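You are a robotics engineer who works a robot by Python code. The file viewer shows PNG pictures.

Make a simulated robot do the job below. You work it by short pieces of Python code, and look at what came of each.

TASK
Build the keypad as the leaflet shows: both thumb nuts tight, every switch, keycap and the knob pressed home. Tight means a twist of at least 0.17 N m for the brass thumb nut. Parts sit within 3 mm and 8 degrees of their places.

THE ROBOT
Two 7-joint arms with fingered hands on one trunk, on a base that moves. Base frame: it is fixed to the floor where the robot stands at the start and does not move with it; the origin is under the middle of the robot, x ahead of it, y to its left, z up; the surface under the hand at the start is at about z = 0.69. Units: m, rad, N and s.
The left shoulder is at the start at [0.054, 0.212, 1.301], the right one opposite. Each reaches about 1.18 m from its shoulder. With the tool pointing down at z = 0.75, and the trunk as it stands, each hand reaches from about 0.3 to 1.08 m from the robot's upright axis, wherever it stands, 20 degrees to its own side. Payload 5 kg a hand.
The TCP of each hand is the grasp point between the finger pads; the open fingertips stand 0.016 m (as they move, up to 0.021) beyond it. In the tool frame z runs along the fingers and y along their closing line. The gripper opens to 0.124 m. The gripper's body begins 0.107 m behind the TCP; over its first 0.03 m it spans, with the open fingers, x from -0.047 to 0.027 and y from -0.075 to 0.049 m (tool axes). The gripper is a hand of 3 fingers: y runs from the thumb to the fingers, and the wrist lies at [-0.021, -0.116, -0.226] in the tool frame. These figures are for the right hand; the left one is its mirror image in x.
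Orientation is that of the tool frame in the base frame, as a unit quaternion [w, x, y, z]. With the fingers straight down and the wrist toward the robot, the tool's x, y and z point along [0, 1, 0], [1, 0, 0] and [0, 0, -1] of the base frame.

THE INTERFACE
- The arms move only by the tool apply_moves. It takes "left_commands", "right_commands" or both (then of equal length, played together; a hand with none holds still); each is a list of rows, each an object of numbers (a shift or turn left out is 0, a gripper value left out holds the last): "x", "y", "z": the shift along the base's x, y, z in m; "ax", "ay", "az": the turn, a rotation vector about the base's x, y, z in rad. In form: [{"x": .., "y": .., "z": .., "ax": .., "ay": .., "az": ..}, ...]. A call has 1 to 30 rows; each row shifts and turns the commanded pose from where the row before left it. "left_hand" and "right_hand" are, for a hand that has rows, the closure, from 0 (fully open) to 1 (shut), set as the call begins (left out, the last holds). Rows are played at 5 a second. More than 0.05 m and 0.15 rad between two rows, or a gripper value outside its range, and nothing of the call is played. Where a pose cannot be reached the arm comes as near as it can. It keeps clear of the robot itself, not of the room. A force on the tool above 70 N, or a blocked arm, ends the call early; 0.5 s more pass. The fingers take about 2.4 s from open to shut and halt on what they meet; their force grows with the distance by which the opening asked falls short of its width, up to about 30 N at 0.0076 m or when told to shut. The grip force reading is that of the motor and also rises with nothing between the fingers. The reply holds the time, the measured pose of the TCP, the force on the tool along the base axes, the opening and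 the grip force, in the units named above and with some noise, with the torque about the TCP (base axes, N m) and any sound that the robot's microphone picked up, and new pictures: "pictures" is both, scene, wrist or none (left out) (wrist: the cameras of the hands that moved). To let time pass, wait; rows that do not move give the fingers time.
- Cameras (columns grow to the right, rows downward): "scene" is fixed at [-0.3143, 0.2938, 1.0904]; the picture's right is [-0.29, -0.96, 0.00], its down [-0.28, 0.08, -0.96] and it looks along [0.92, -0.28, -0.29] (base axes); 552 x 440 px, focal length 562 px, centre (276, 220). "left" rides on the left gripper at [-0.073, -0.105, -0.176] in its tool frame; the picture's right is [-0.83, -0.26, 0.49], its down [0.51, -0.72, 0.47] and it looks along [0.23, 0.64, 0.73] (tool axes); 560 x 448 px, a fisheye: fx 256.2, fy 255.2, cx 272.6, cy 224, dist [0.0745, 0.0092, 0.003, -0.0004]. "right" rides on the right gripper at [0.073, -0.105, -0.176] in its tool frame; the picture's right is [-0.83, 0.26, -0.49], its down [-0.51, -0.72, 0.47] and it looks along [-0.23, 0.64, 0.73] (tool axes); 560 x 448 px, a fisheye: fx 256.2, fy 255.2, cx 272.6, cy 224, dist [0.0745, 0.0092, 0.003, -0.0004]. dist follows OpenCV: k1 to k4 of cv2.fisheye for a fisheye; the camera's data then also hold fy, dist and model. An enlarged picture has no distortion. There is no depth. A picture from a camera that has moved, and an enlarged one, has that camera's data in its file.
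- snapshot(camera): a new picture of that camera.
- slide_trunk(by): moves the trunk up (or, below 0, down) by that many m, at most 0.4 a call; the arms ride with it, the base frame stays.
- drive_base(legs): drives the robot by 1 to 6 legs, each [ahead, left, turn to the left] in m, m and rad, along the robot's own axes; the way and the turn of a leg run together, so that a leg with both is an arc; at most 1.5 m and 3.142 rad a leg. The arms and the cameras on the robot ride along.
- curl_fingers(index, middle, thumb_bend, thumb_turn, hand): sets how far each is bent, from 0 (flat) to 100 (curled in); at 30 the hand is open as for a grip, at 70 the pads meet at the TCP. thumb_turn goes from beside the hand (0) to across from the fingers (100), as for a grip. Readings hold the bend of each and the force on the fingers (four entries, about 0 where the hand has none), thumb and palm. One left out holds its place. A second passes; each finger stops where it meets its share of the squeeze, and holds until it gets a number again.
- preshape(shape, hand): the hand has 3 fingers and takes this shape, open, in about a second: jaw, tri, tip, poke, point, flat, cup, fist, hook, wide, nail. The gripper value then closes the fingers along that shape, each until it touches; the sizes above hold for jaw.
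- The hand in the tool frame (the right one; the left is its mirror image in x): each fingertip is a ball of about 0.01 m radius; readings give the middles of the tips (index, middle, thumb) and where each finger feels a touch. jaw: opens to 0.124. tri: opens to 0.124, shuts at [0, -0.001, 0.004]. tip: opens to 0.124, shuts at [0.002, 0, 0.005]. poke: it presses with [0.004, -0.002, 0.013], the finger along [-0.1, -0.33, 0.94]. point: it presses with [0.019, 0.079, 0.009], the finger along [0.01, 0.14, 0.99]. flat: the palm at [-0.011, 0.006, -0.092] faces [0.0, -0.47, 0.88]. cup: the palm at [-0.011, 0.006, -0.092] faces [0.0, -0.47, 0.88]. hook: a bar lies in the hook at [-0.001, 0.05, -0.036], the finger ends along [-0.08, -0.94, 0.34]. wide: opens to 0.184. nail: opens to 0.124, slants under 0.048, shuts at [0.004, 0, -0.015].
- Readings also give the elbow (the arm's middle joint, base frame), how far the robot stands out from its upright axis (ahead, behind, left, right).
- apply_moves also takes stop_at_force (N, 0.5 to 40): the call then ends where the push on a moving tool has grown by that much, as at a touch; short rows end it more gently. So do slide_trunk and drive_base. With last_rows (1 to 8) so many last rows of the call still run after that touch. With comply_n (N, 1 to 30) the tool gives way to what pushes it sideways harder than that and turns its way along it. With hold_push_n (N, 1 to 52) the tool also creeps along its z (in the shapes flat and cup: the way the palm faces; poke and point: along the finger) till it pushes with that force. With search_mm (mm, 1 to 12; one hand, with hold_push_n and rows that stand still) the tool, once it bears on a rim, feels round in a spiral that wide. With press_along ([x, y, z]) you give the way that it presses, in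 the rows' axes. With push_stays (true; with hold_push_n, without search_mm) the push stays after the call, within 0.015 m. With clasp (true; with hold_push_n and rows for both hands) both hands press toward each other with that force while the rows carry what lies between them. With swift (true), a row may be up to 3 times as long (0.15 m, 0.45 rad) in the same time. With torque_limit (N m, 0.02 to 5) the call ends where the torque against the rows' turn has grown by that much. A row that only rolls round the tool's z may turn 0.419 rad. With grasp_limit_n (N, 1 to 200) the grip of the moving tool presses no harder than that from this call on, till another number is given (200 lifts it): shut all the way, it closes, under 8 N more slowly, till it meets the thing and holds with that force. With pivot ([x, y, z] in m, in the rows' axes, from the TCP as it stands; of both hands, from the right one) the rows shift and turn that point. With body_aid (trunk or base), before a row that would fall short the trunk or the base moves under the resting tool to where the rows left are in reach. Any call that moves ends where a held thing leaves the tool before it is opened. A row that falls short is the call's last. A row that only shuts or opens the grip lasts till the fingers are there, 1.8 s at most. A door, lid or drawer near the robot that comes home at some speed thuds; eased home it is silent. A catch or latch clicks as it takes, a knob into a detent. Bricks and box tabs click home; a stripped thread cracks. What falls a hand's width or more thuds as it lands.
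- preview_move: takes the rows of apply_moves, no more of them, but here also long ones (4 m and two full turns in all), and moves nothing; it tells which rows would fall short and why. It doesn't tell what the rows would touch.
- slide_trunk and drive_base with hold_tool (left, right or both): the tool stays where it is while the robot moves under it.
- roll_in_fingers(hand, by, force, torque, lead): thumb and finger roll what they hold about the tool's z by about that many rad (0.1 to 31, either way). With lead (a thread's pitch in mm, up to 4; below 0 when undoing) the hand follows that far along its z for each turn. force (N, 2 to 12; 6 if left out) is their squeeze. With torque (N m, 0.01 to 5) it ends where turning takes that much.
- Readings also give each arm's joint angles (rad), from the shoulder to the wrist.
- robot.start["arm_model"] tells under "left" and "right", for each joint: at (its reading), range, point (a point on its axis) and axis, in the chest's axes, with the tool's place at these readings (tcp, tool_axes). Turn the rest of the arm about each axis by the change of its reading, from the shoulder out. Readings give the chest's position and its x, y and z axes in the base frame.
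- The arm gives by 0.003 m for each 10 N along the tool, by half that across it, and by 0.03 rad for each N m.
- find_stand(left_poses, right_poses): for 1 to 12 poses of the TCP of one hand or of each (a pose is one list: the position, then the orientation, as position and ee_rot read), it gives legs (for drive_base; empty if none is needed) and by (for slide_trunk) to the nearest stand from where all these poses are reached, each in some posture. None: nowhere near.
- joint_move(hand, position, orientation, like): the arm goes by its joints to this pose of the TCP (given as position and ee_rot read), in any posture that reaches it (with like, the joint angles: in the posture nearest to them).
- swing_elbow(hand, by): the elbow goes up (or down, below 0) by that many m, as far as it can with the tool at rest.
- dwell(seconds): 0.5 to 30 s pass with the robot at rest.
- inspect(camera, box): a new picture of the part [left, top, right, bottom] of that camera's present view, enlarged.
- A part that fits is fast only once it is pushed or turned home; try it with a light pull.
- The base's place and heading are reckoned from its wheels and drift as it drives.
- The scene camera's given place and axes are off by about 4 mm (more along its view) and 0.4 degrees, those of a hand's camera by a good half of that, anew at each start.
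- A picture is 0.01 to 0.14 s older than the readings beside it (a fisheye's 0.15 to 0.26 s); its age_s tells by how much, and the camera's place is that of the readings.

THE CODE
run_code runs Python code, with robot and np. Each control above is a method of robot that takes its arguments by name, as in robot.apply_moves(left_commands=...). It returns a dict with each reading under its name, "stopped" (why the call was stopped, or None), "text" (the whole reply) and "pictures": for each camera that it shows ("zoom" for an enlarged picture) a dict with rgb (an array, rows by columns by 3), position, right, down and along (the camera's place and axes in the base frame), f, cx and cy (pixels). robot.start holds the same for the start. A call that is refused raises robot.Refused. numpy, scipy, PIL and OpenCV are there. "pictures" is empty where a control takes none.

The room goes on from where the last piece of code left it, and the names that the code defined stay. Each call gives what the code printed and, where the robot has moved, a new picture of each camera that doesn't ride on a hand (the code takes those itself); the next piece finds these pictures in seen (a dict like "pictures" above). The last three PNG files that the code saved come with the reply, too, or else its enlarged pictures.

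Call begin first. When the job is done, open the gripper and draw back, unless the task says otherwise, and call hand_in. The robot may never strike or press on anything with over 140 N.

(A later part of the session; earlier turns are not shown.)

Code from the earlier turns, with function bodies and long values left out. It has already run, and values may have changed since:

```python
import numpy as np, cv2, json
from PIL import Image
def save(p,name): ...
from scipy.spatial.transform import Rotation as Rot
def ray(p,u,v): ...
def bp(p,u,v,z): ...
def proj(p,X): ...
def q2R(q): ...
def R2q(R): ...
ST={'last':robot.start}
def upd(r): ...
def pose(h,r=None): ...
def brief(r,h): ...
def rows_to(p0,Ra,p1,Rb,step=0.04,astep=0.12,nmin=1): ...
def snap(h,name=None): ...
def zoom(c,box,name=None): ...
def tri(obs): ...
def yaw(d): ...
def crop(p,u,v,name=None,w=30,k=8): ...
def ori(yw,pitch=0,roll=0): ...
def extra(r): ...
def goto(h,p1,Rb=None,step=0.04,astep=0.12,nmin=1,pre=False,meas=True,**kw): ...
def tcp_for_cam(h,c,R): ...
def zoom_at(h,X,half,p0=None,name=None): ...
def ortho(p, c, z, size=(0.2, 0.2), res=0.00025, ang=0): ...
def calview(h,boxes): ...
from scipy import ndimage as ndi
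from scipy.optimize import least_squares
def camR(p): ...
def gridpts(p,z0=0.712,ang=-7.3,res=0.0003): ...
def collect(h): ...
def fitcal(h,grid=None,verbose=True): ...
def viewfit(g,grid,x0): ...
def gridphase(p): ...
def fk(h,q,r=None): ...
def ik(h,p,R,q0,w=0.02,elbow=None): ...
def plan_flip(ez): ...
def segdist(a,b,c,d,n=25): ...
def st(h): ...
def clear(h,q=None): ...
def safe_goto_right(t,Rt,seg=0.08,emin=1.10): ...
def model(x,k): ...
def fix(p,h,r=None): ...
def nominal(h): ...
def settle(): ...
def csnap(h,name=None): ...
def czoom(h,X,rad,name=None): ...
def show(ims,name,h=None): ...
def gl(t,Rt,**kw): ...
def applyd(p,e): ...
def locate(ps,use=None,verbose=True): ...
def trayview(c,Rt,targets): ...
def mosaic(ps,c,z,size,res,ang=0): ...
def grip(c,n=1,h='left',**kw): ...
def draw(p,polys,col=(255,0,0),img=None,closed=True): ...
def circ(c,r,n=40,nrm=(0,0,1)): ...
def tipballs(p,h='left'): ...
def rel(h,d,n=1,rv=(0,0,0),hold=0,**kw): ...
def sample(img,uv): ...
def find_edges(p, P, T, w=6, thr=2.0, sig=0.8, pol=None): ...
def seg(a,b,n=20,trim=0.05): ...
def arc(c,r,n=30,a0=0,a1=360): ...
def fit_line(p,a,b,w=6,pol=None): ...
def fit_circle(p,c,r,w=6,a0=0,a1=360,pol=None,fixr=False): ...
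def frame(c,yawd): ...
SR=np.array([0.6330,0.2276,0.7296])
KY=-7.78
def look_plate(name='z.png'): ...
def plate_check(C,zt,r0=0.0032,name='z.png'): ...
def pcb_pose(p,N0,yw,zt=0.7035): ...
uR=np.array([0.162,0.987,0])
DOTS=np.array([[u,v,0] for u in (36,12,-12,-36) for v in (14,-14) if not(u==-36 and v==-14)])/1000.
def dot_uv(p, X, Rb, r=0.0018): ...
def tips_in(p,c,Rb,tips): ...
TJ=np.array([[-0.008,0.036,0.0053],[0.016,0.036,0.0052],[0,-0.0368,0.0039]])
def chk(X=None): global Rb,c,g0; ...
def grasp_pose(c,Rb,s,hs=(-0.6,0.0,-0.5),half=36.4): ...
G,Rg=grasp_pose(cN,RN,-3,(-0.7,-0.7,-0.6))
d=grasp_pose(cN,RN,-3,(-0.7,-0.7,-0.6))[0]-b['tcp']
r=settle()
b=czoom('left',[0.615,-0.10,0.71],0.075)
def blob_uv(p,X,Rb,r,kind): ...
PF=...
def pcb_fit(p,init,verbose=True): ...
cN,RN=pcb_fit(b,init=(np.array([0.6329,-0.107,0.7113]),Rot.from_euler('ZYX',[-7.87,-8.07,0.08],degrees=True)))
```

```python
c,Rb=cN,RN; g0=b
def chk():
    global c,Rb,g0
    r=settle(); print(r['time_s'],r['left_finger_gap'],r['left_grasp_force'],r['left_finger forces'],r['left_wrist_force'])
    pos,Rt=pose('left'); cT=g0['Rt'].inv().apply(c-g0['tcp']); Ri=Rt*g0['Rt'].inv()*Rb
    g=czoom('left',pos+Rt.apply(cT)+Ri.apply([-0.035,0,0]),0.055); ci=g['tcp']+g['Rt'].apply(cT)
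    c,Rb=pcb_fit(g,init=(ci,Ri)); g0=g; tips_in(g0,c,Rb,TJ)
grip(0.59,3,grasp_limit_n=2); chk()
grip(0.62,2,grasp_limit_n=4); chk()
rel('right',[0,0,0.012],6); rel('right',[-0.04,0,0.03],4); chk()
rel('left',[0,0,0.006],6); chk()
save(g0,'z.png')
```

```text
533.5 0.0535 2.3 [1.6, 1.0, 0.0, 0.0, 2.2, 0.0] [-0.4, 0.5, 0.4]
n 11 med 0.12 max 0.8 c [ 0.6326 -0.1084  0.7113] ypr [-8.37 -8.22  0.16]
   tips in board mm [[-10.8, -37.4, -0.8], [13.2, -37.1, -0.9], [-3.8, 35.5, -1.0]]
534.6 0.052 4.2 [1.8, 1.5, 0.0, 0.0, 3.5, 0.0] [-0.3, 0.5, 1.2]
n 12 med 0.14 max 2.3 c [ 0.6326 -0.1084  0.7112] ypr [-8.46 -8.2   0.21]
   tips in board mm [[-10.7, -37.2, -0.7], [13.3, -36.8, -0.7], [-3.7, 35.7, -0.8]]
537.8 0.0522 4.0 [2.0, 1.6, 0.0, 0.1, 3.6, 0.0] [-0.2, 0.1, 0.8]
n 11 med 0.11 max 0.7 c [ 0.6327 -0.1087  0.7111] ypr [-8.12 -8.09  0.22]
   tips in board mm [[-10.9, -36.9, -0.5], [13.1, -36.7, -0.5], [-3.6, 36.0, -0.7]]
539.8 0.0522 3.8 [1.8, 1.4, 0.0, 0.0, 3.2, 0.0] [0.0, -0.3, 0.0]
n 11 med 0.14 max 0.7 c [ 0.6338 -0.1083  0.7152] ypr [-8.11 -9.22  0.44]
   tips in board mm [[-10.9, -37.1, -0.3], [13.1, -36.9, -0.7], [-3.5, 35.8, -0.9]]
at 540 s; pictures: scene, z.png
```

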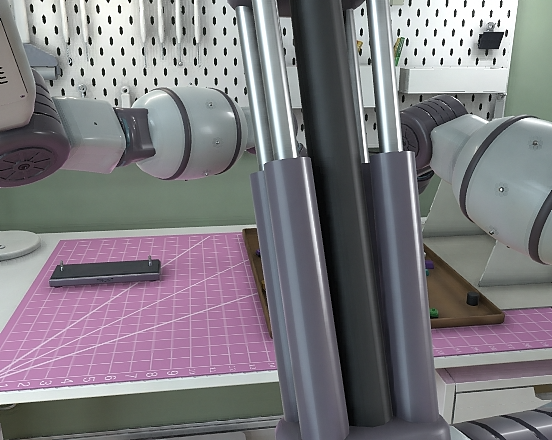

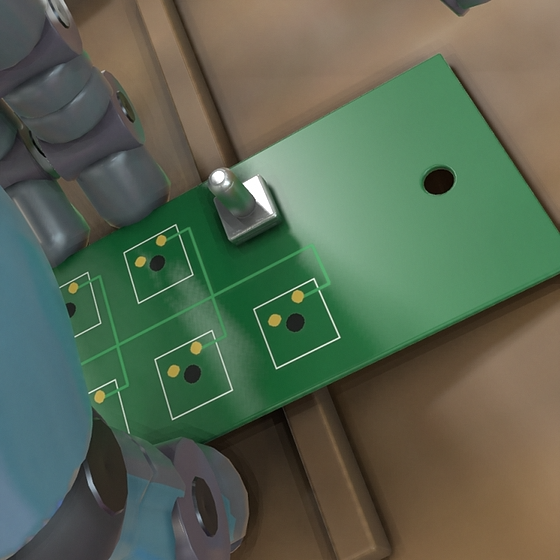

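```python
def level():
    n=Rb.apply([0,0,1]); ax=np.cross(n,[0,0,1]); return ax/np.linalg.norm(ax)*np.arcsin(np.linalg.norm(ax))
rel('left',[0,0,0.004],10,rv=level()); chk()
rel('left',uR*0.015,5); rel('left',-uR*0.015,5); rel('left',[0,0,0.01],3); rel('left',[0,0,-0.01],3); chk()
upd(robot.dwell(seconds=10)); chk()
```

```text
542.5 0.0522 4.0 [1.7, 1.5, 0.0, 0.1, 3.2, 0.0] [0.5, 0.1, -0.2]
n 11 med 0.19 max 0.6 c [ 0.633  -0.1075  0.7202] ypr [-8.3  -0.13 -0.07]
   tips in board mm [[-11.0, -36.8, -0.1], [13.0, -36.6, -0.5], [-3.7, 36.1, -0.5]]
547.5 0.0522 4.0 [1.7, 1.4, 0.0, 0.0, 3.2, 0.0] [0.2, 0.3, -0.2]
n 11 med 0.17 max 0.6 c [ 0.6322 -0.109   0.7193] ypr [-8.41 -0.24  0.17]
   tips in board mm [[-11.0, -36.8, -0.0], [12.9, -36.6, -0.5], [-3.7, 36.1, -0.4]]
558.0 0.0522 3.8 [1.7, 1.5, 0.0, 0.0, 3.2, 0.0] [-0.2, -0.2, 0.6]
n 11 med 0.16 max 0.6 c [ 0.6322 -0.1091  0.7193] ypr [-8.41 -0.28  0.16]
   tips in board mm [[-11.1, -36.7, 0.0], [12.9, -36.5, -0.4], [-3.7, 36.2, -0.4]]
at 558 s; pictures: scene, 779_zoom.png, 785_zoom.png, 788_zoom.png
```

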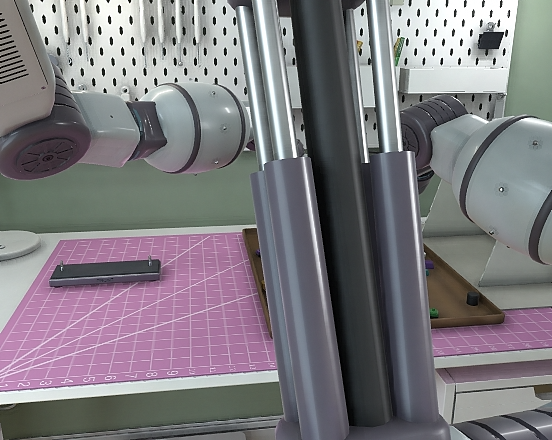

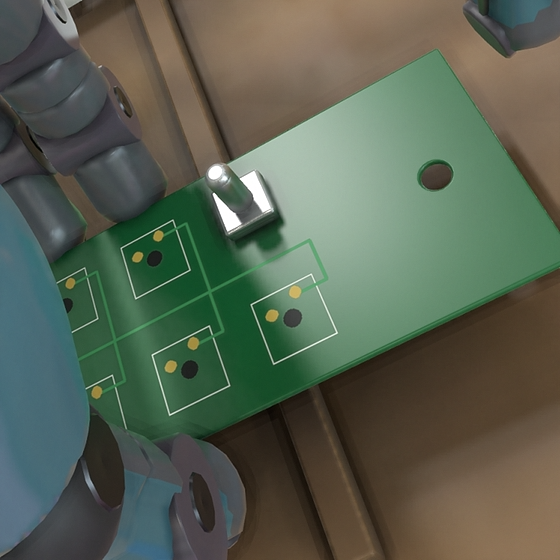

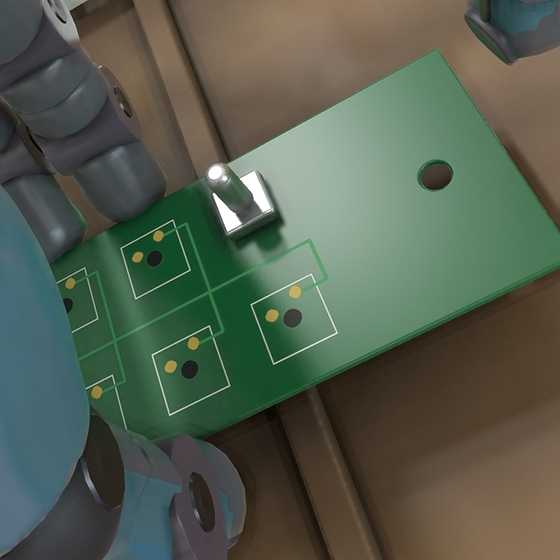

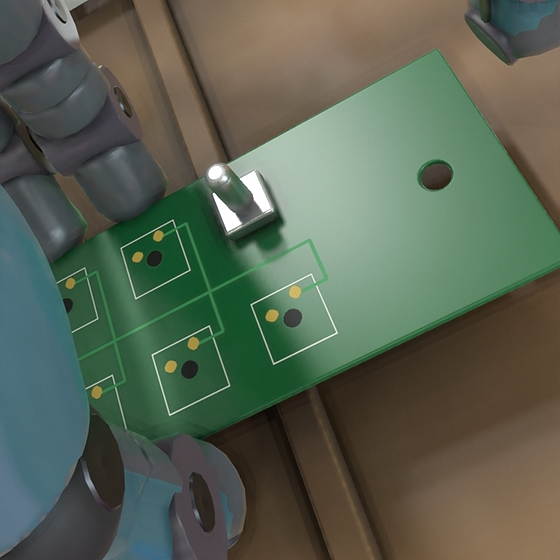

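```python
r=goto('right',[0.46,-0.10,0.81],ori(-5),step=0.02); st('right')
cT=g0['Rt'].inv().apply(c-g0['tcp']); RbT=g0['Rt'].inv()*Rb
def tool_for(cw,yw):
    Rt=Rot.from_euler('z',yw,degrees=True)*RbT.inv(); return np.array(cw)-Rt.apply(cT),Rt
KC=SR+np.array([np.sin(np.radians(-KY)),np.cos(np.radians(KY)),0])*0.074; print(KC)
for cw,yw in [([0.635,-0.10,0.738],-8),([0.64,0.02,0.738],30),([0.64,0.13,0.745],60)]:
    t,Rt=tool_for(cw,yw); r=goto('left',t,Rt,step=0.007,astep=0.04)
    if r['stopped']: break
chk(); st('left')
```

```text
right t 558.9 p [ 0.4574 -0.1012  0.8073] rv [-0.2  0.  -5.1] F [-0.2, -0.2, -1.0] T [0.01, 0.04, 0.01] gap 0.119 gf 0.1 stop None
   elbow [-0.0584, -0.2396, 0.8911] [0.017, 0.48, 0.033, 2.395, 0.236, -1.377, 0.412] {'stand': [0.19, 0.21], 'lampR': [0.5, 0.5], 'lampL': [0.51, 0.51]}
[0.643  0.3009 0.7296]
567.9 0.0522 3.8 [1.7, 1.4, 0.1, 0.0, 3.2, 0.0] [-0.5, 0.2, -0.3]
n 11 med 0.12 max 0.7 c [0.6396 0.1298 0.745 ] ypr [60.14 -0.45  0.22]
   tips in board mm [[-11.0, -36.9, -0.1], [13.0, -36.8, -0.5], [-3.5, 35.9, -0.7]]
left t 567.9 p [0.6383 0.1251 0.7498] rv [ -1.1  -1.  -29.5] F [-0.5, 0.2, -0.3] T [0.01, 0.0, 0.0] gap 0.0522 gf 3.8 stop None
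   elbow [0.3069, 0.5764, 0.9319] [0.92, 0.433, -1.026, 1.815, 0.36, -1.145, 0.583] {'stand': [0.55, 0.52], 'lampR': [0.72, 0.72], 'lampL': [0.38, 0.38]}
at 568 s; pictures: scene, 795_zoom.png
```

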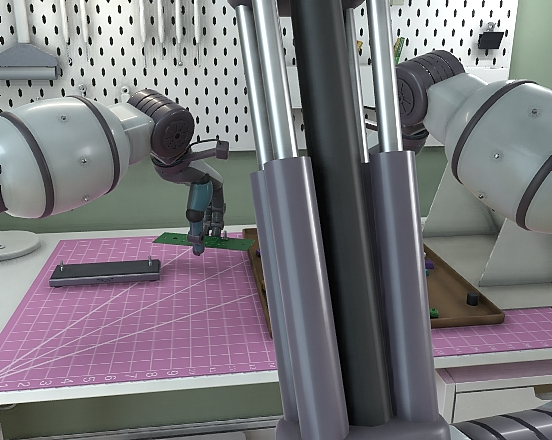

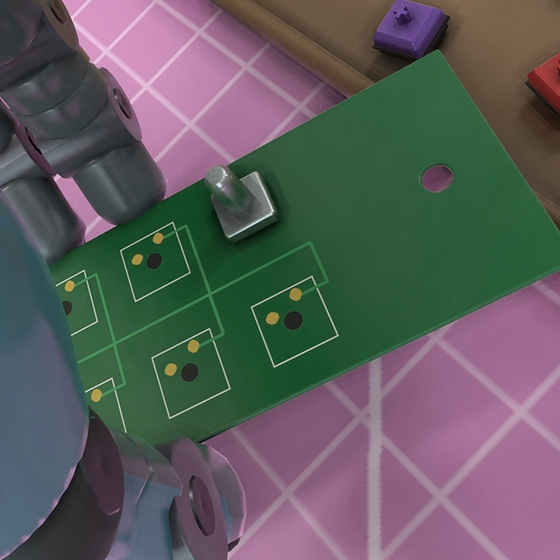

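```python
cT=g0['Rt'].inv().apply(c-g0['tcp']); RbT=g0['Rt'].inv()*Rb
for cw,yw in [([KC[0],0.22,0.748],KY+90),([KC[0],KC[1],0.746],KY+90),([KC[0],KC[1],0.736],KY+90)]:
    t,Rt=tool_for(cw,yw); r=goto('left',t,Rt,step=0.007,astep=0.04)
    if r['stopped']: break
def look_pcb():
    global c,Rb,g0
    r=settle(); pos,Rt=pose('left')
    w=czoom('left',[0.585,0.22,0.70],0.09); n=czoom('left',pos+Rt.apply(cT)+(Rt*RbT).apply([-0.04,0,0]),0.055)
    w,n=locate([w,n],[w]); c,Rb=pcb_fit(n,init=(n['tcp']+n['Rt'].apply(cT),n['Rt']*RbT)); g0=n; tips_in(n,c,Rb,TJ)
    HR=c+Rb.apply([-0.074,0,0]); HL=c+Rb.apply([0.074,0,0]); SL=2*KC-SR
    print('right err',((HR-SR)*1000).round(2),'left err',((HL-SL)*1000).round(2),r['left_wrist_force'])
    s=zoom('scene',[40,235,175,300]); show([draw(n,[circ(HR,0.0034),circ(SR,0.0025)]),s],'z.png')
    return KC-c,np.radians(KY+90-Rb.as_euler('ZYX',degrees=True)[0])
e,da=look_pcb()
```

```text
locate 574 [-0.21 -0.93 -0.29 -0.05 -0.01  2.49] 0.1
n 11 med 0.11 max 0.5 c [0.6431 0.2993 0.7363] ypr [82.21 -0.11 -0.17]
   tips in board mm [[-11.1, -36.8, -0.0], [12.9, -36.7, -0.5], [-3.6, 36.0, -0.5]]
right err [ 0.11 -1.58  6.57] left err [ 0.15 -1.58  6.86] [0.2, 0.0, -0.4]
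at 575 s; pictures: scene, z.png
```

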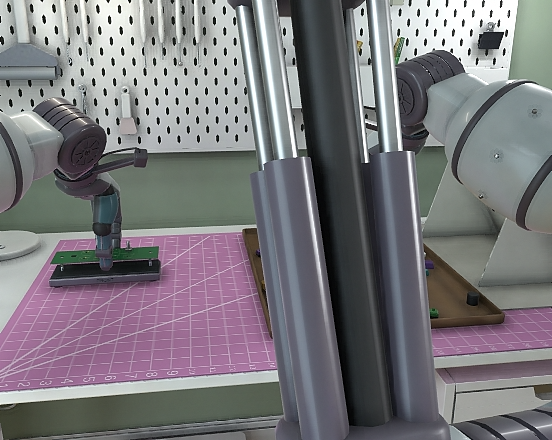

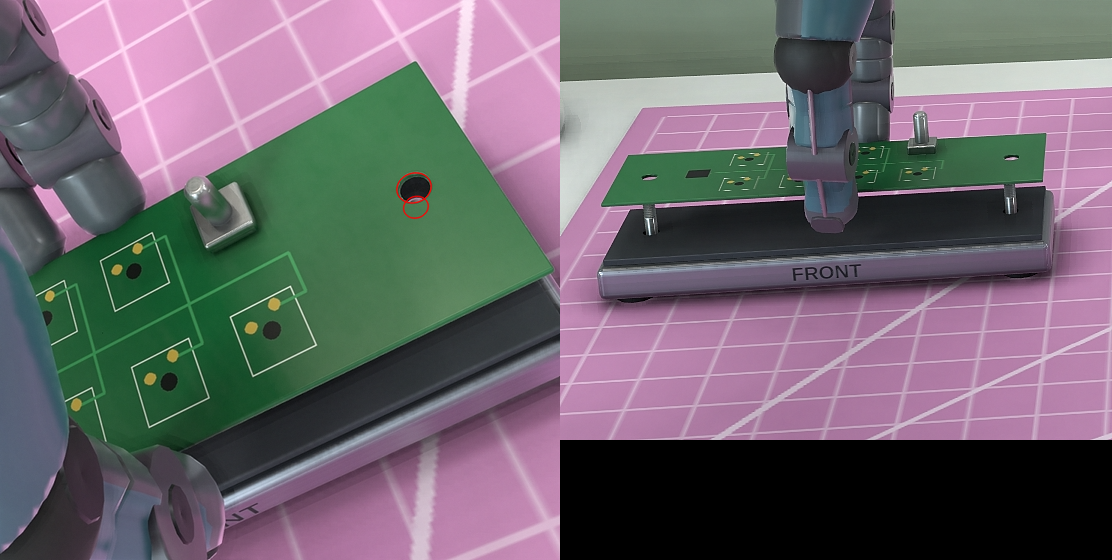

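```python
rel('left',[e[0],e[1],-0.003],3,hold=1); e,da=look_pcb()
```

```text
locate 596 [ 0.59 -0.47  0.6   0.05 -0.33  2.5 ] 0.11
n 11 med 0.11 max 0.5 c [0.6429 0.3016 0.7329] ypr [82.21 -0.13 -0.18]
   tips in board mm [[-11.1, -36.8, 0.0], [12.9, -36.7, -0.4], [-3.6, 36.0, -0.5]]
right err [-0.18  0.65  3.13] left err [-0.15  0.65  3.46] [0.3, 0.1, -0.1]
at 577 s; pictures: scene, z.png
```

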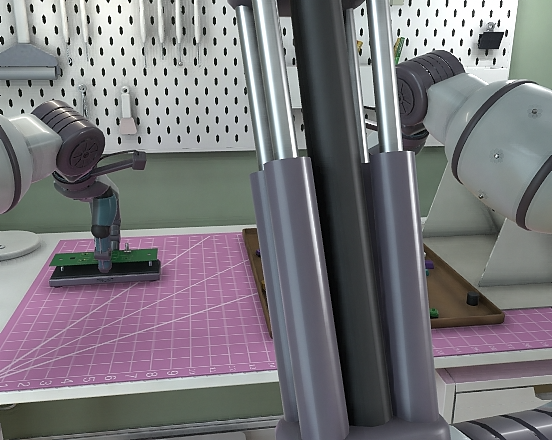

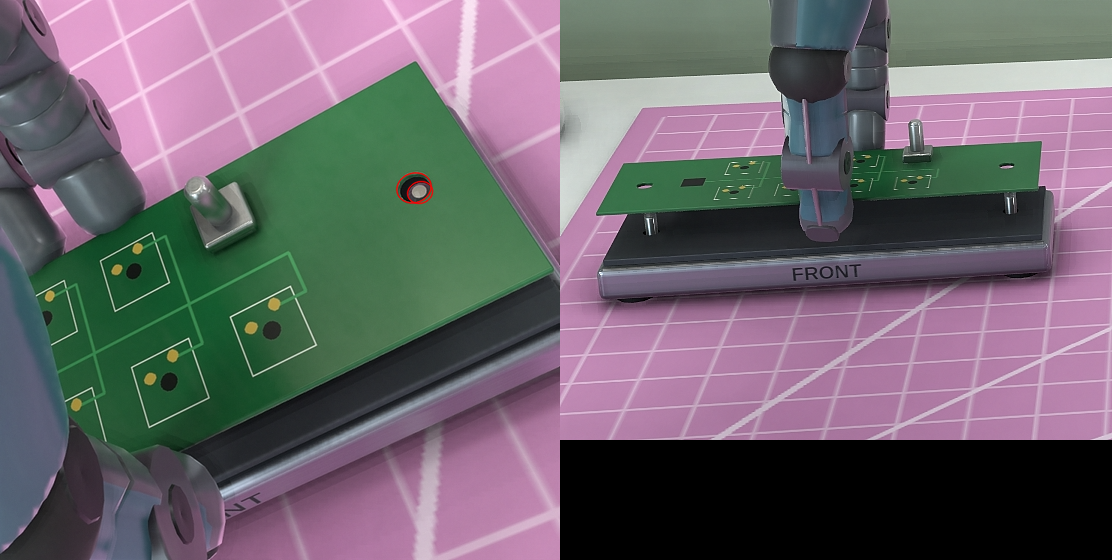

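```python
rel('left',[0.0002,-0.0006,0],1,hold=1); r=rel('left',[0,0,-0.005],8,stop_at_force=1.5); e,da=look_pcb()
```

```text
! stopped in row 8 (left hand): the force on the tool changed by as much as was asked; the commanded pose now lies on the row's line, as far along as the tool got
locate 603 [ 0.1  -0.6  -0.04  0.07 -0.23  2.66] 0.11
n 11 med 0.14 max 0.6 c [0.642  0.3003 0.7303] ypr [82.49 -0.74 -0.08]
   tips in board mm [[-11.2, -36.7, 0.1], [12.8, -36.7, -0.6], [-3.3, 36.1, -0.6]]
right err [-0.67 -0.63 -0.23] left err [-1.38 -0.55  1.68] [0.9, 0.4, -0.4]
at 580 s; pictures: scene, z.png
```

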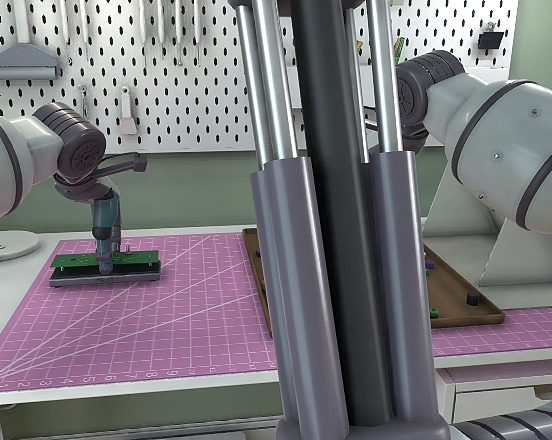

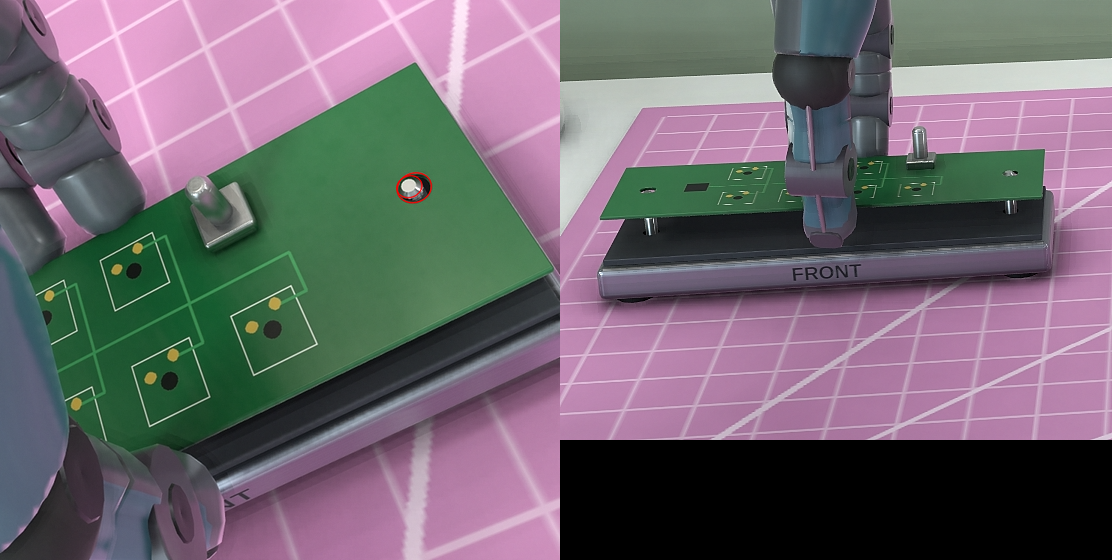

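```python
s=zoom('scene',[48,252,78,276]); s2=zoom('scene',[135,246,165,270]); show([s,s2],'z.png')
```

```text
at 580 s; pictures: z.png
```

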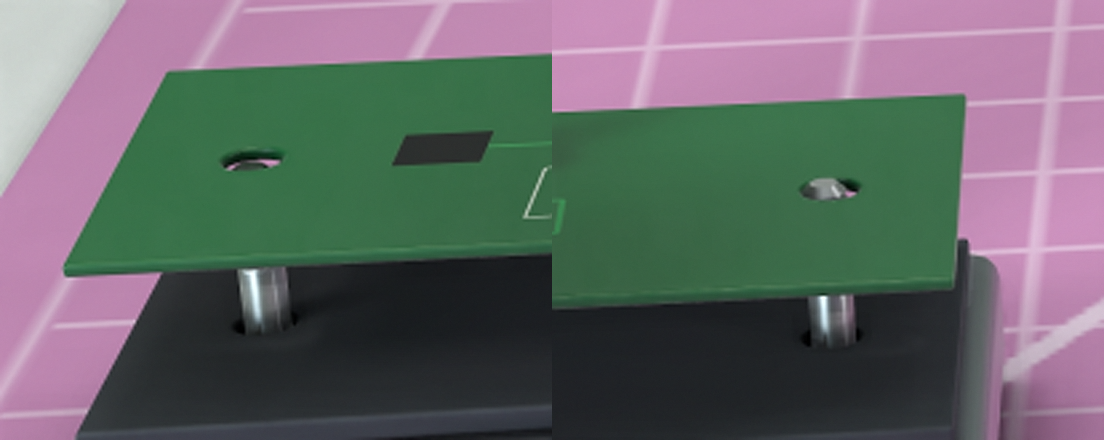

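```python
rel('left',[0.0009,0.0005,0],1,hold=1); r=rel('left',[0,0,-0.004],8,stop_at_force=2.5); e,da=look_pcb()
```

```text
locate 621 [ 0.74 -1.06  0.46  0.01 -0.37  2.45] 0.11
n 11 med 0.13 max 0.6 c [0.6424 0.3003 0.726 ] ypr [82.26 -0.26 -0.14]
   tips in board mm [[-11.2, -36.6, 0.0], [12.8, -36.5, -0.5], [-3.7, 36.2, -0.6]]
right err [-0.62 -0.61 -3.96] left err [-0.71 -0.6  -3.3 ] [0.5, -0.4, 0.3]
at 583 s; pictures: scene, z.png
```

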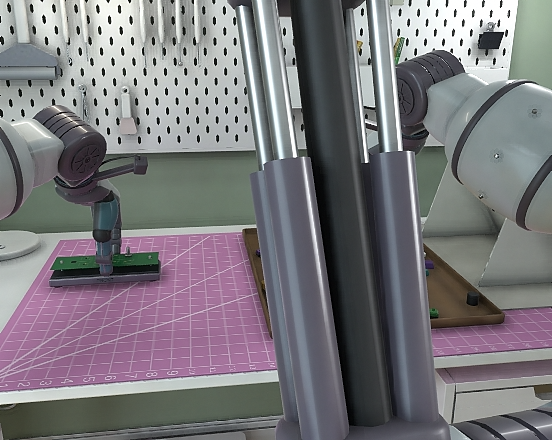

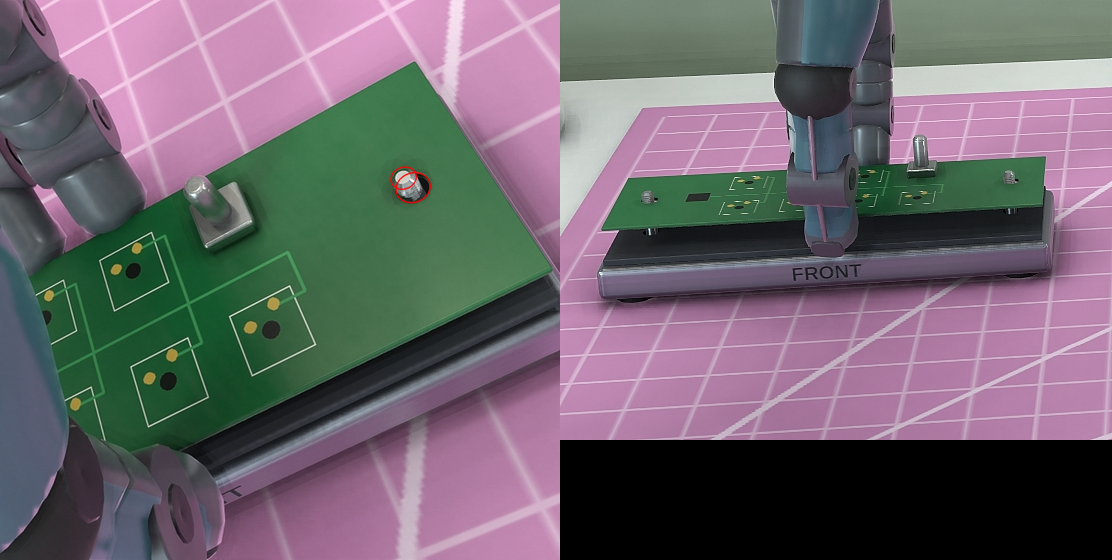

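```python
r=rel('left',[0.0005,0.0005,-0.0125],14,stop_at_force=2.5); brief(r,'left'); e,da=look_pcb()
r=grip(0.42,3); r=rel('left',[0,0,0.06],5); settle()
w=czoom('left',[0.585,0.22,0.70],0.09); n=czoom('left',[0.64,0.27,0.713],0.07); w,n=locate([w,n],[w])
cK,RK=pcb_fit(n,init=(np.array([KC[0],KC[1],0.7135]),Rot.from_euler('z',KY+90,degrees=True)))
s=zoom('scene',[40,235,175,300]); show([n,s],'z2.png')
```

```text
! stopped in row 13 (left hand): the force on the tool changed by as much as was asked; the commanded pose now lies on the row's line, as far along as the tool got
left t 585.9 p [0.6423 0.2988 0.7216] rv [-1.3 -1.5 -7.5] F [-0.8, -0.2, 1.8] T [0.03, 0.0, 0.0] gap 0.0518 gf 3.6 stop stopped in row 13 (left hand): the force on the tool changed by as much as was asked; the commanded pose now lies on the row's line, as far along as the tool got
locate 649 [ 0.19 -0.78  0.51  0.11 -0.28  2.24] 0.11
n 11 med 0.14 max 0.6 c [0.6432 0.3008 0.7173] ypr [82.4  -0.42 -0.22]
   tips in board mm [[-11.1, -36.9, 0.1], [12.8, -36.8, -0.5], [-3.4, 36.0, -0.4]]
right err [  0.41  -0.15 -12.89] left err [ -0.06  -0.09 -11.8 ] [-0.8, -0.6, -0.2]
locate 535 [ 0.63 -0.63  0.57 -0.18 -0.34  0.14] 0.11
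n 15 med 0.11 max 0.5 c [0.6438 0.3015 0.7132] ypr [82.3  -0.11  0.33]
at 590 s; pictures: scene, z.png, z2.png
```

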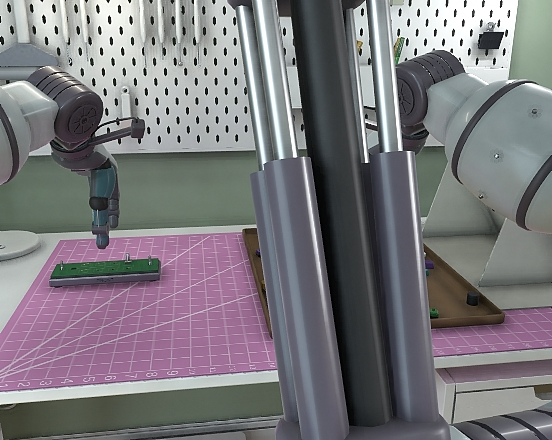

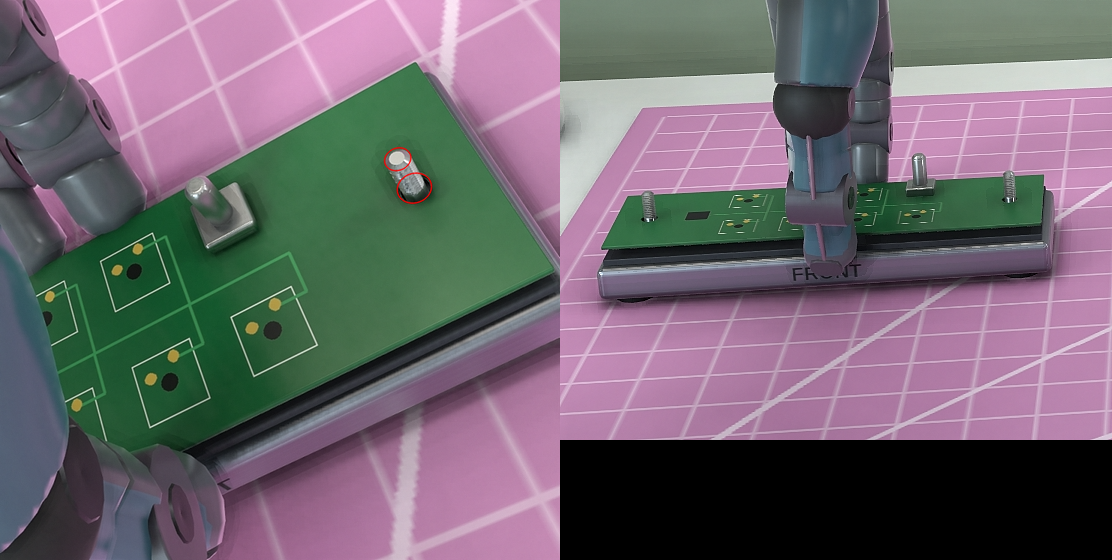

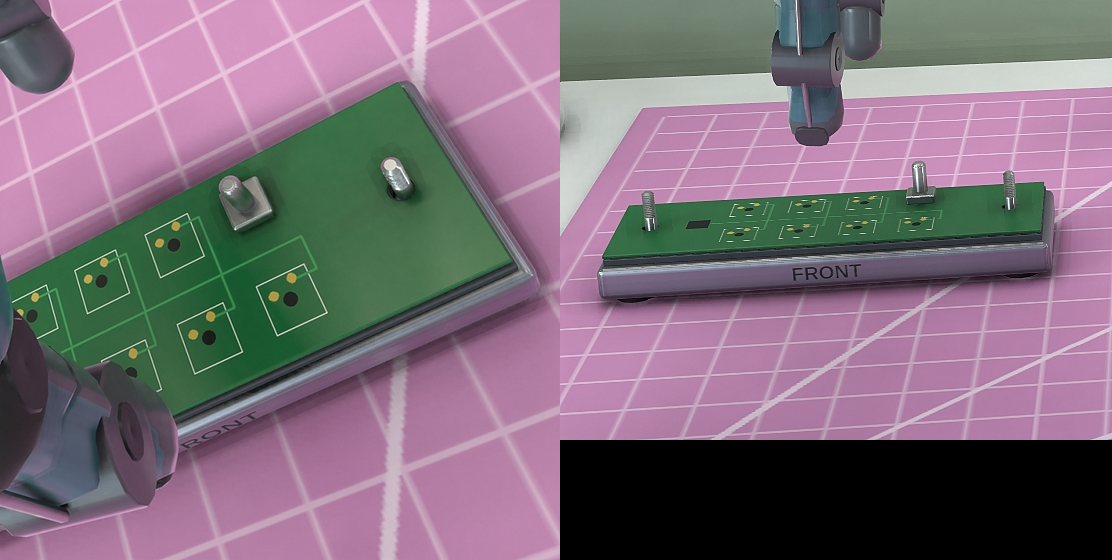

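```python
r=goto('right',[0.38,-0.10,0.77],ori(-5),step=0.02); st('right')
grip(0.51); plC=np.array([0.6348,-0.256,0.7095]); Rp=ori(-99.4)
gl([0.65,0.10,0.81],ori(-55)); gl([0.64,-0.12,0.80],Rp); goto('left',[plC[0],plC[1],0.745],Rp,pre=True)
r=gl([plC[0],plC[1]+0.005,0.75],Rp,step=0.02); settle(); st('left'); print(r['left_fingertips'])
a=czoom('left',plC+[-0.04,-0.01,0],0.075)
show([draw(a,tipballs(a)),ortho(a,[0.60,-0.265],0.7095,(0.14,0.14),0.00025,-9.4)],'z.png')
```

```text
right t 591.5 p [ 0.3813 -0.0992  0.7694] rv [-0.2  0.  -4.9] F [-0.3, -0.7, 0.7] T [0.03, -0.01, -0.03] gap 0.119 gf 0.0 stop None
   elbow [-0.1578, -0.2273, 0.9219] [-0.227, 0.447, 0.07, 2.449, 0.168, -1.208, 0.408] {'stand': [0.22, 0.21], 'lampR': [0.57, 0.57], 'lampL': [0.58, 0.58]}
every row is in reach
left fingertips at the last pose, as now bent (base frame): [[0.621, -0.292, 0.74], [0.645, -0.296, 0.74], [0.642, -0.214, 0.741]]
left t 599.9 p [ 0.6352 -0.2491  0.7504] rv [  0.    0.  -99.2] F [0.6, 0.3, -0.5] T [0.05, 0.01, 0.02] gap 0.0607 gf 0.1 stop None
   elbow [0.4356, 0.2208, 1.0799] [1.396, -0.318, -1.438, 0.717, 1.503, -0.911, -0.892] {'stand': [0.23, 0.19], 'lampR': [0.44, 0.44], 'lampL': [0.33, 0.42]}
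[[-0.0075, 0.0403, 0.0045], [0.0164, 0.0396, 0.0046], [0.0001, -0.0415, 0.0037]]
at 600 s; pictures: scene, z.png
```

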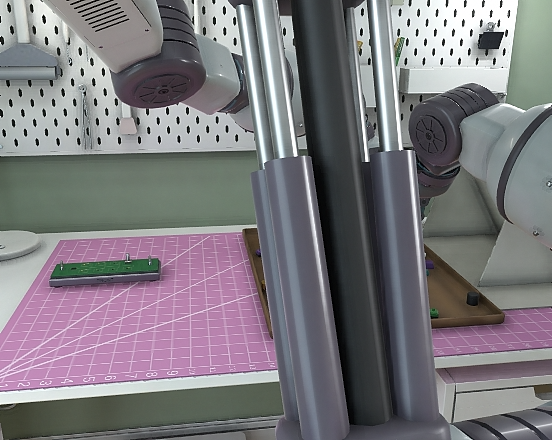

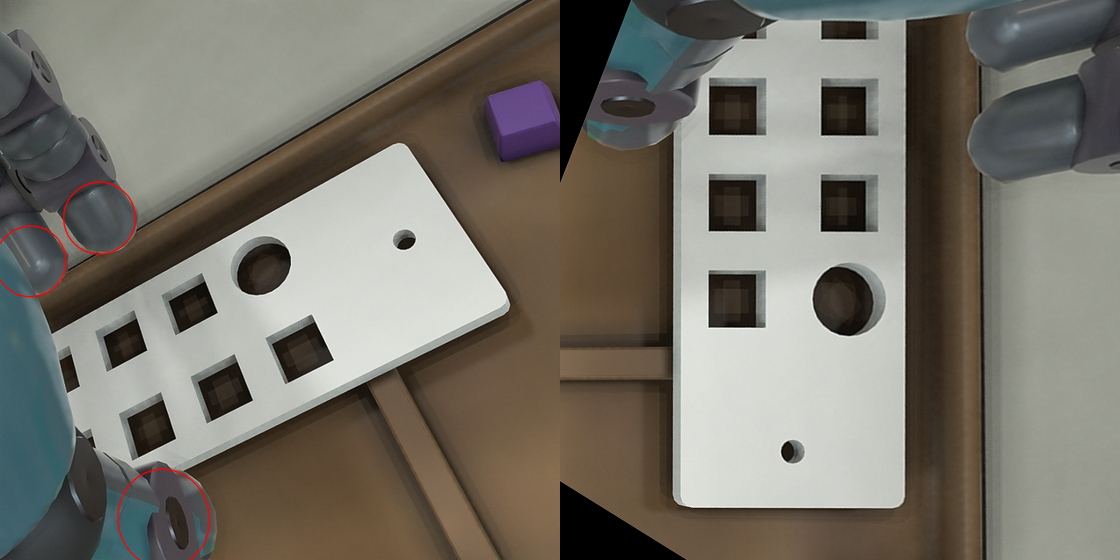

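```python
def rect_edges(u,v,hu,hv,hole,n=6):
    out=[]
    for d,(a,b) in [((1,0),((hu,-hv),(hu,hv))),((-1,0),((-hu,-hv),(-hu,hv))),((0,1),((-hu,hv),(hu,hv))),((0,-1),((-hu,-hv),(hu,-hv)))]:
        P,T=seg(np.array([u+a[0],v+a[1],0])/1000,np.array([u+b[0],v+b[1],0])/1000,n,0.25 if hole else 0.08)
        out.append((P,T,np.tile(np.array([d[0],d[1],0.])*(-1 if hole else 1),(n,1))))
    return out
def circ_edges(u,v,r,hole=True,n=24):
    P,T=arc(np.array([u,v,0])/1000,r/1000,n); N=(P-np.array([u,v,0])/1000)/(r/1000); return [(P,T,-N if hole else N)]
SLOTS=[(u,v) for u in (36,12,-12,-36) for v in (14,-14)]
def plate_model(hs=7.1,skip=()):
    E=rect_edges(0,0,88,28,False,40)+circ_edges(-74,0,2.8,n=16)+circ_edges(74,0,2.8,n=16)
    for u,v in SLOTS:
        if (u,v) in skip: continue
        E+=circ_edges(u,v,9) if (u,v)==(-36,-14) else rect_edges(u,v,hs,hs,True)
    return [np.vstack(a) for a in zip(*E)]
def is_white(px): return (px.min(-1)>110)&(px.max(-1)-px.min(-1)<28)
def plate_fit(p,init,dof=(0,1,2,3,4,5),skip=(),ws=(12,5,2.5),verbose=True,bottom=True,dbg=None):
    P0,T0,N0=plate_model(skip=skip); c0,Ri=init; x=np.zeros(6); dof=list(dof)
    img=p['rgb'].astype(np.float32)
    for w in ws:
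        c=c0+x[:3]; Rb=Rot.from_rotvec(x[3:])*Ri
        P=c+Rb.apply(P0); N=Rb.apply(N0); V=P-p['position']; V/=np.linalg.norm(V,axis=1)[:,None]; s=(V*N).sum(1)
        Pm=P0.copy(); Pm[s<0,2]=-0.005; use=(s>0.03)|((s<-0.03)&bottom)
        # bottom edges must not be hidden by the near rim
        P=c+Rb.apply(Pm); uv0=proj(p,P); nn=proj(p,P+N*1e-4)-uv0
        uv,n,ok=find_edges(p,P,Rb.apply(T0),w,thr=6); sg=np.sign((n*nn).sum(1))[:,None]; n=n*sg
        ins=sample(img,uv-n*3); outs=sample(img,uv+n*3)
        ok&=use&(ins.mean(1)>outs.mean(1)+25)&is_white(sample(img,proj(p,c+Rb.apply(P0-N0*0.0018))))
        f=lambda y:((proj(p,c0+y[:3]+(Rot.from_rotvec(y[3:])*Ri).apply(Pm[ok]))-uv[ok])*n[ok]).sum(1)
        def g(z):
            y=x.copy(); y[dof]=z; return np.concatenate([f(y),y/[.005,.005,.005,.03,.03,.03]])
        x[dof]=least_squares(g,x[dof],x_scale=np.array([.001]*3+[.01]*3)[dof],loss='cauchy',f_scale=max(0.3,w/6)).x
    c=c0+x[:3]; Rb=Rot.from_rotvec(x[3:])*Ri
    if verbose: print('plate n',ok.sum(),'med',np.median(np.abs(f(x))).round(2),'c',c,'ypr',Rb.as_euler('ZYX',degrees=True).round(2))
    if dbg:
        im=p['rgb'].copy()
        for q,e in zip(uv[ok],f(x)): cv2.circle(im,(int(q[0]),int(q[1])),1,(255,0,0) if abs(e)<0.6 else (0,0,255),-1)
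        Image.fromarray(im).resize((1120,1120)).save(dbg)
    return c,Rb
h=bp(a,404,240,0.7095)
cW,RW=plate_fit(a,(frame(h,-9.4)(74,0,0),Rot.from_euler('z',-9.4,degrees=True)),dbg='z.png')
```

```text
plate n 265 med 0.05 c [ 0.6326 -0.2583  0.7102] ypr [-9.6   0.1   0.13]
at 600 s; pictures: z.png
```

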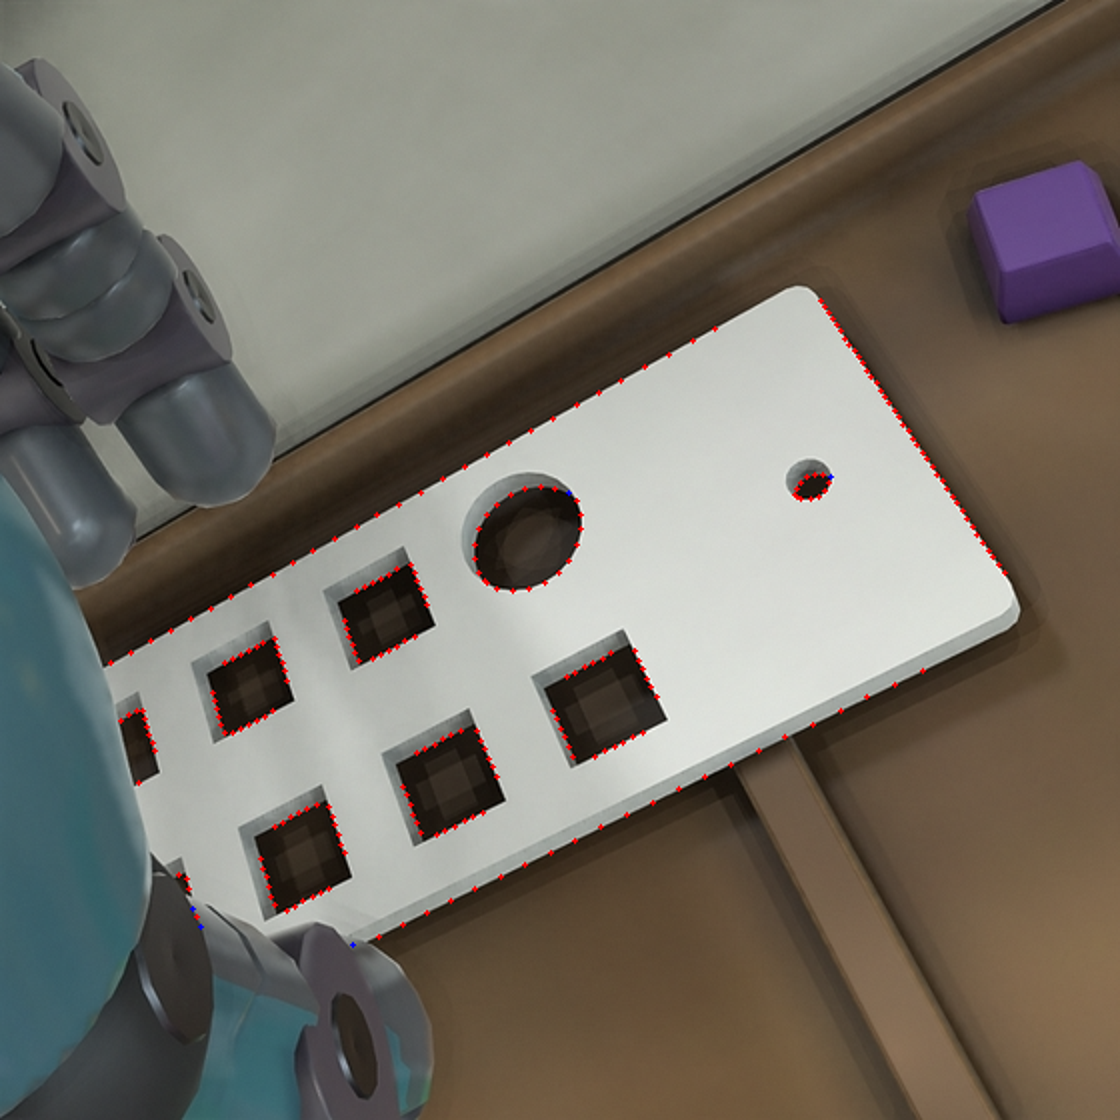

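```python
def look_w(off=(-0.04,0,0),rad=0.065,**kw):
    global cW,RW,a
    settle(); a=czoom('left',cW+RW.apply(off),rad); cW,RW=plate_fit(a,(cW,RW),**kw); tips_in(a,cW,RW,ST['last']['left_fingertips'])
G=cW+RW.apply([-0.002,0.0007,0]); d=G-a['tcp']
r=rel('left',[d[0],d[1],0.728-a['tcp'][2]],6,hold=1); look_w()
G=cW+RW.apply([-0.002,0.0007,0]); d=G-a['tcp']
r=rel('left',[d[0],d[1],0],1,hold=1); r=rel('left',[0,0,0.7175-a['tcp'][2]],10,stop_at_force=2.5); brief(r,'left'); look_w()
save(a,'z.png')
```

```text
plate n 231 med 0.06 c [ 0.6318 -0.2578  0.7101] ypr [-9.61  0.09  0.14]
   tips in board mm [[-8.3, -39.9, 12.7], [15.6, -39.0, 12.7], [-1.3, 41.9, 13.3]]
  ! stopped in row 10 (left hand): the force on the tool changed by as much as was asked; the commanded pose now lies on the row's line, as far along as the tool got
left t 605.0 p [ 0.6307 -0.2558  0.7211] rv [ -0.1  -0.1 -99.2] F [0.1, 1.1, 0.4] T [0.01, 0.0, 0.03] gap 0.0599 gf 0.0 stop stopped in row 10 (left hand): the force on the tool changed by as much as was asked; the commanded pose now lies on the row's line, as far along as the tool got
plate n 226 med 0.06 c [ 0.6318 -0.2581  0.7098] ypr [-9.62  0.08  0.16]
   tips in board mm [[-9.0, -36.5, 5.8], [15.2, -37.1, 6.3], [-1.7, 43.9, 7.0]]
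at 606 s; pictures: scene, z.png
```

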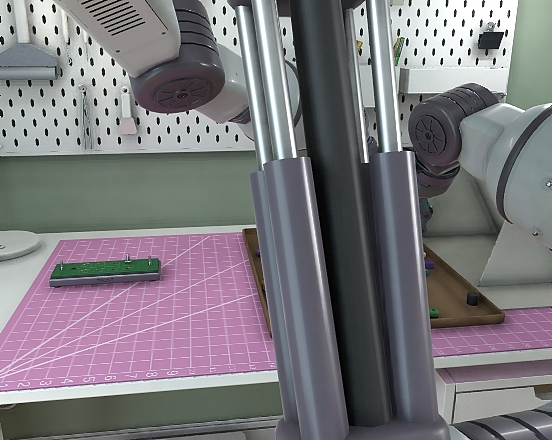

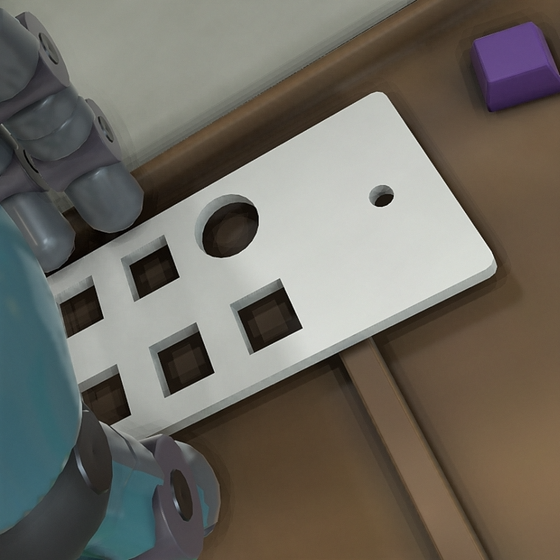

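```python
r=rel('left',uR*0.005+[0,0,-0.002],5,stop_at_force=4); brief(r,'left')
r=rel('left',uR*0.007+[0,0,-0.002],6,stop_at_force=4); brief(r,'left'); cW=cW+uR*0.009; look_w(ws=(20,10,5,2.5))
save(a,'z.png')
```

```text
left t 606.9 p [ 0.6301 -0.2531  0.7179] rv [  0.    0.  -99.2] F [0.1, -1.0, -0.8] T [-0.03, -0.01, -0.02] gap 0.0608 gf 0.1 stop None
left t 608.6 p [ 0.6308 -0.245   0.7175] rv [  0.    0.  -99.2] F [-0.4, 0.9, 0.0] T [0.01, 0.02, 0.0] gap 0.0609 gf 0.1 stop None
plate n 219 med 0.07 c [ 0.6339 -0.2472  0.7097] ypr [-7.89  0.07  0.14]
   tips in board mm [[-11.7, -37.8, 0.9], [12.9, -37.9, 1.6], [-1.6, 43.5, 2.3]]
at 609 s; pictures: scene, z.png
```

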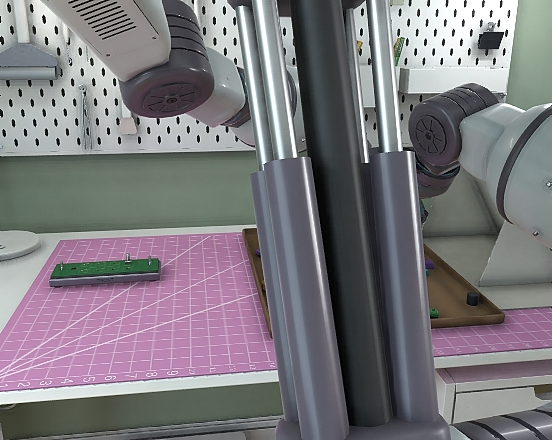

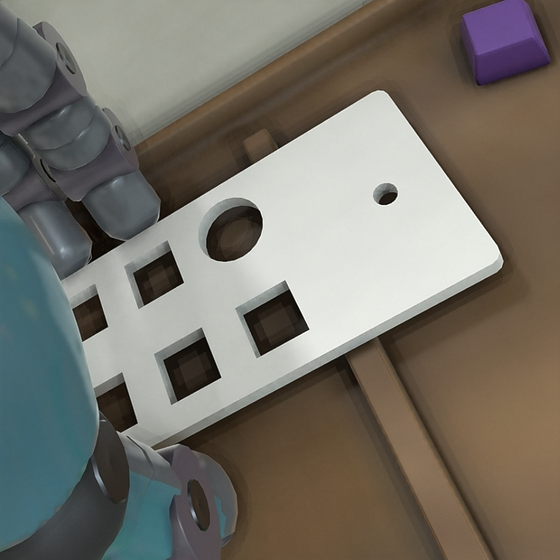

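```python
rel('left',-uR*0.002,1,rv=[0,0,np.radians(1.2)],hold=1); r=rel('left',[0,0,-0.005],6,stop_at_force=2); brief(r,'left'); look_w()
grip(0.59,3,grasp_limit_n=3); r=grip(0.64,2,grasp_limit_n=6); look_w(); print(r['left_finger forces'])
def hold_w():
    global wT,RwT
    wT=a['Rt'].inv().apply(cW-a['tcp']); RwT=a['Rt'].inv()*RW
def chk_w(grid=False,**kw):
    global cW,RW,a
    r=settle(); pos,Rt=pose('left'); a=czoom('left',pos+Rt.apply(wT)+(Rt*RwT).apply([-0.04,0,0]),0.058)
    if grid:
        w=czoom('left',[0.585,0.22,0.70],0.09); w,a=locate([w,a],[w])
    cW,RW=plate_fit(a,(a['tcp']+a['Rt'].apply(wT),a['Rt']*RwT),**kw); tips_in(a,cW,RW,TJ); print(r['left_finger forces'],r['left_wrist_force']); hold_w()
hold_w(); rel('left',[0,0,0.006],6); chk_w()
save(a,'z.png')
```

```text
left t 611.3 p [ 0.6325 -0.2458  0.7139] rv [ -0.3  -0.1 -98. ] F [-0.2, 0.1, 0.4] T [0.04, 0.0, 0.0] gap 0.0609 gf 0.0 stop None
plate n 219 med 0.06 c [ 0.6337 -0.247   0.7098] ypr [-7.99  0.07 -0.04]
   tips in board mm [[-9.8, -39.5, -2.0], [14.8, -39.2, -1.4], [-1.5, 41.9, -0.6]]
plate n 214 med 0.06 c [ 0.634  -0.246   0.7106] ypr [-7.86  0.08  0.18]
   tips in board mm [[-10.0, -36.3, -1.4], [15.1, -36.3, -2.2], [-0.9, 36.8, -0.3]]
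[5.1, 2.4, 0.0, 0.1, 6.0, 0.0]
plate n 214 med 0.08 c [ 0.6345 -0.2473  0.7136] ypr [-7.86  0.04  0.32]
   tips in board mm [[-9.8, -36.5, -1.8], [14.2, -36.6, -1.6], [-1.6, 36.3, -0.9]]
[3.4, 2.4, 0.0, 0.0, 5.9, 0.0] [-0.3, -0.7, 0.0]
at 616 s; pictures: scene, z.png
```

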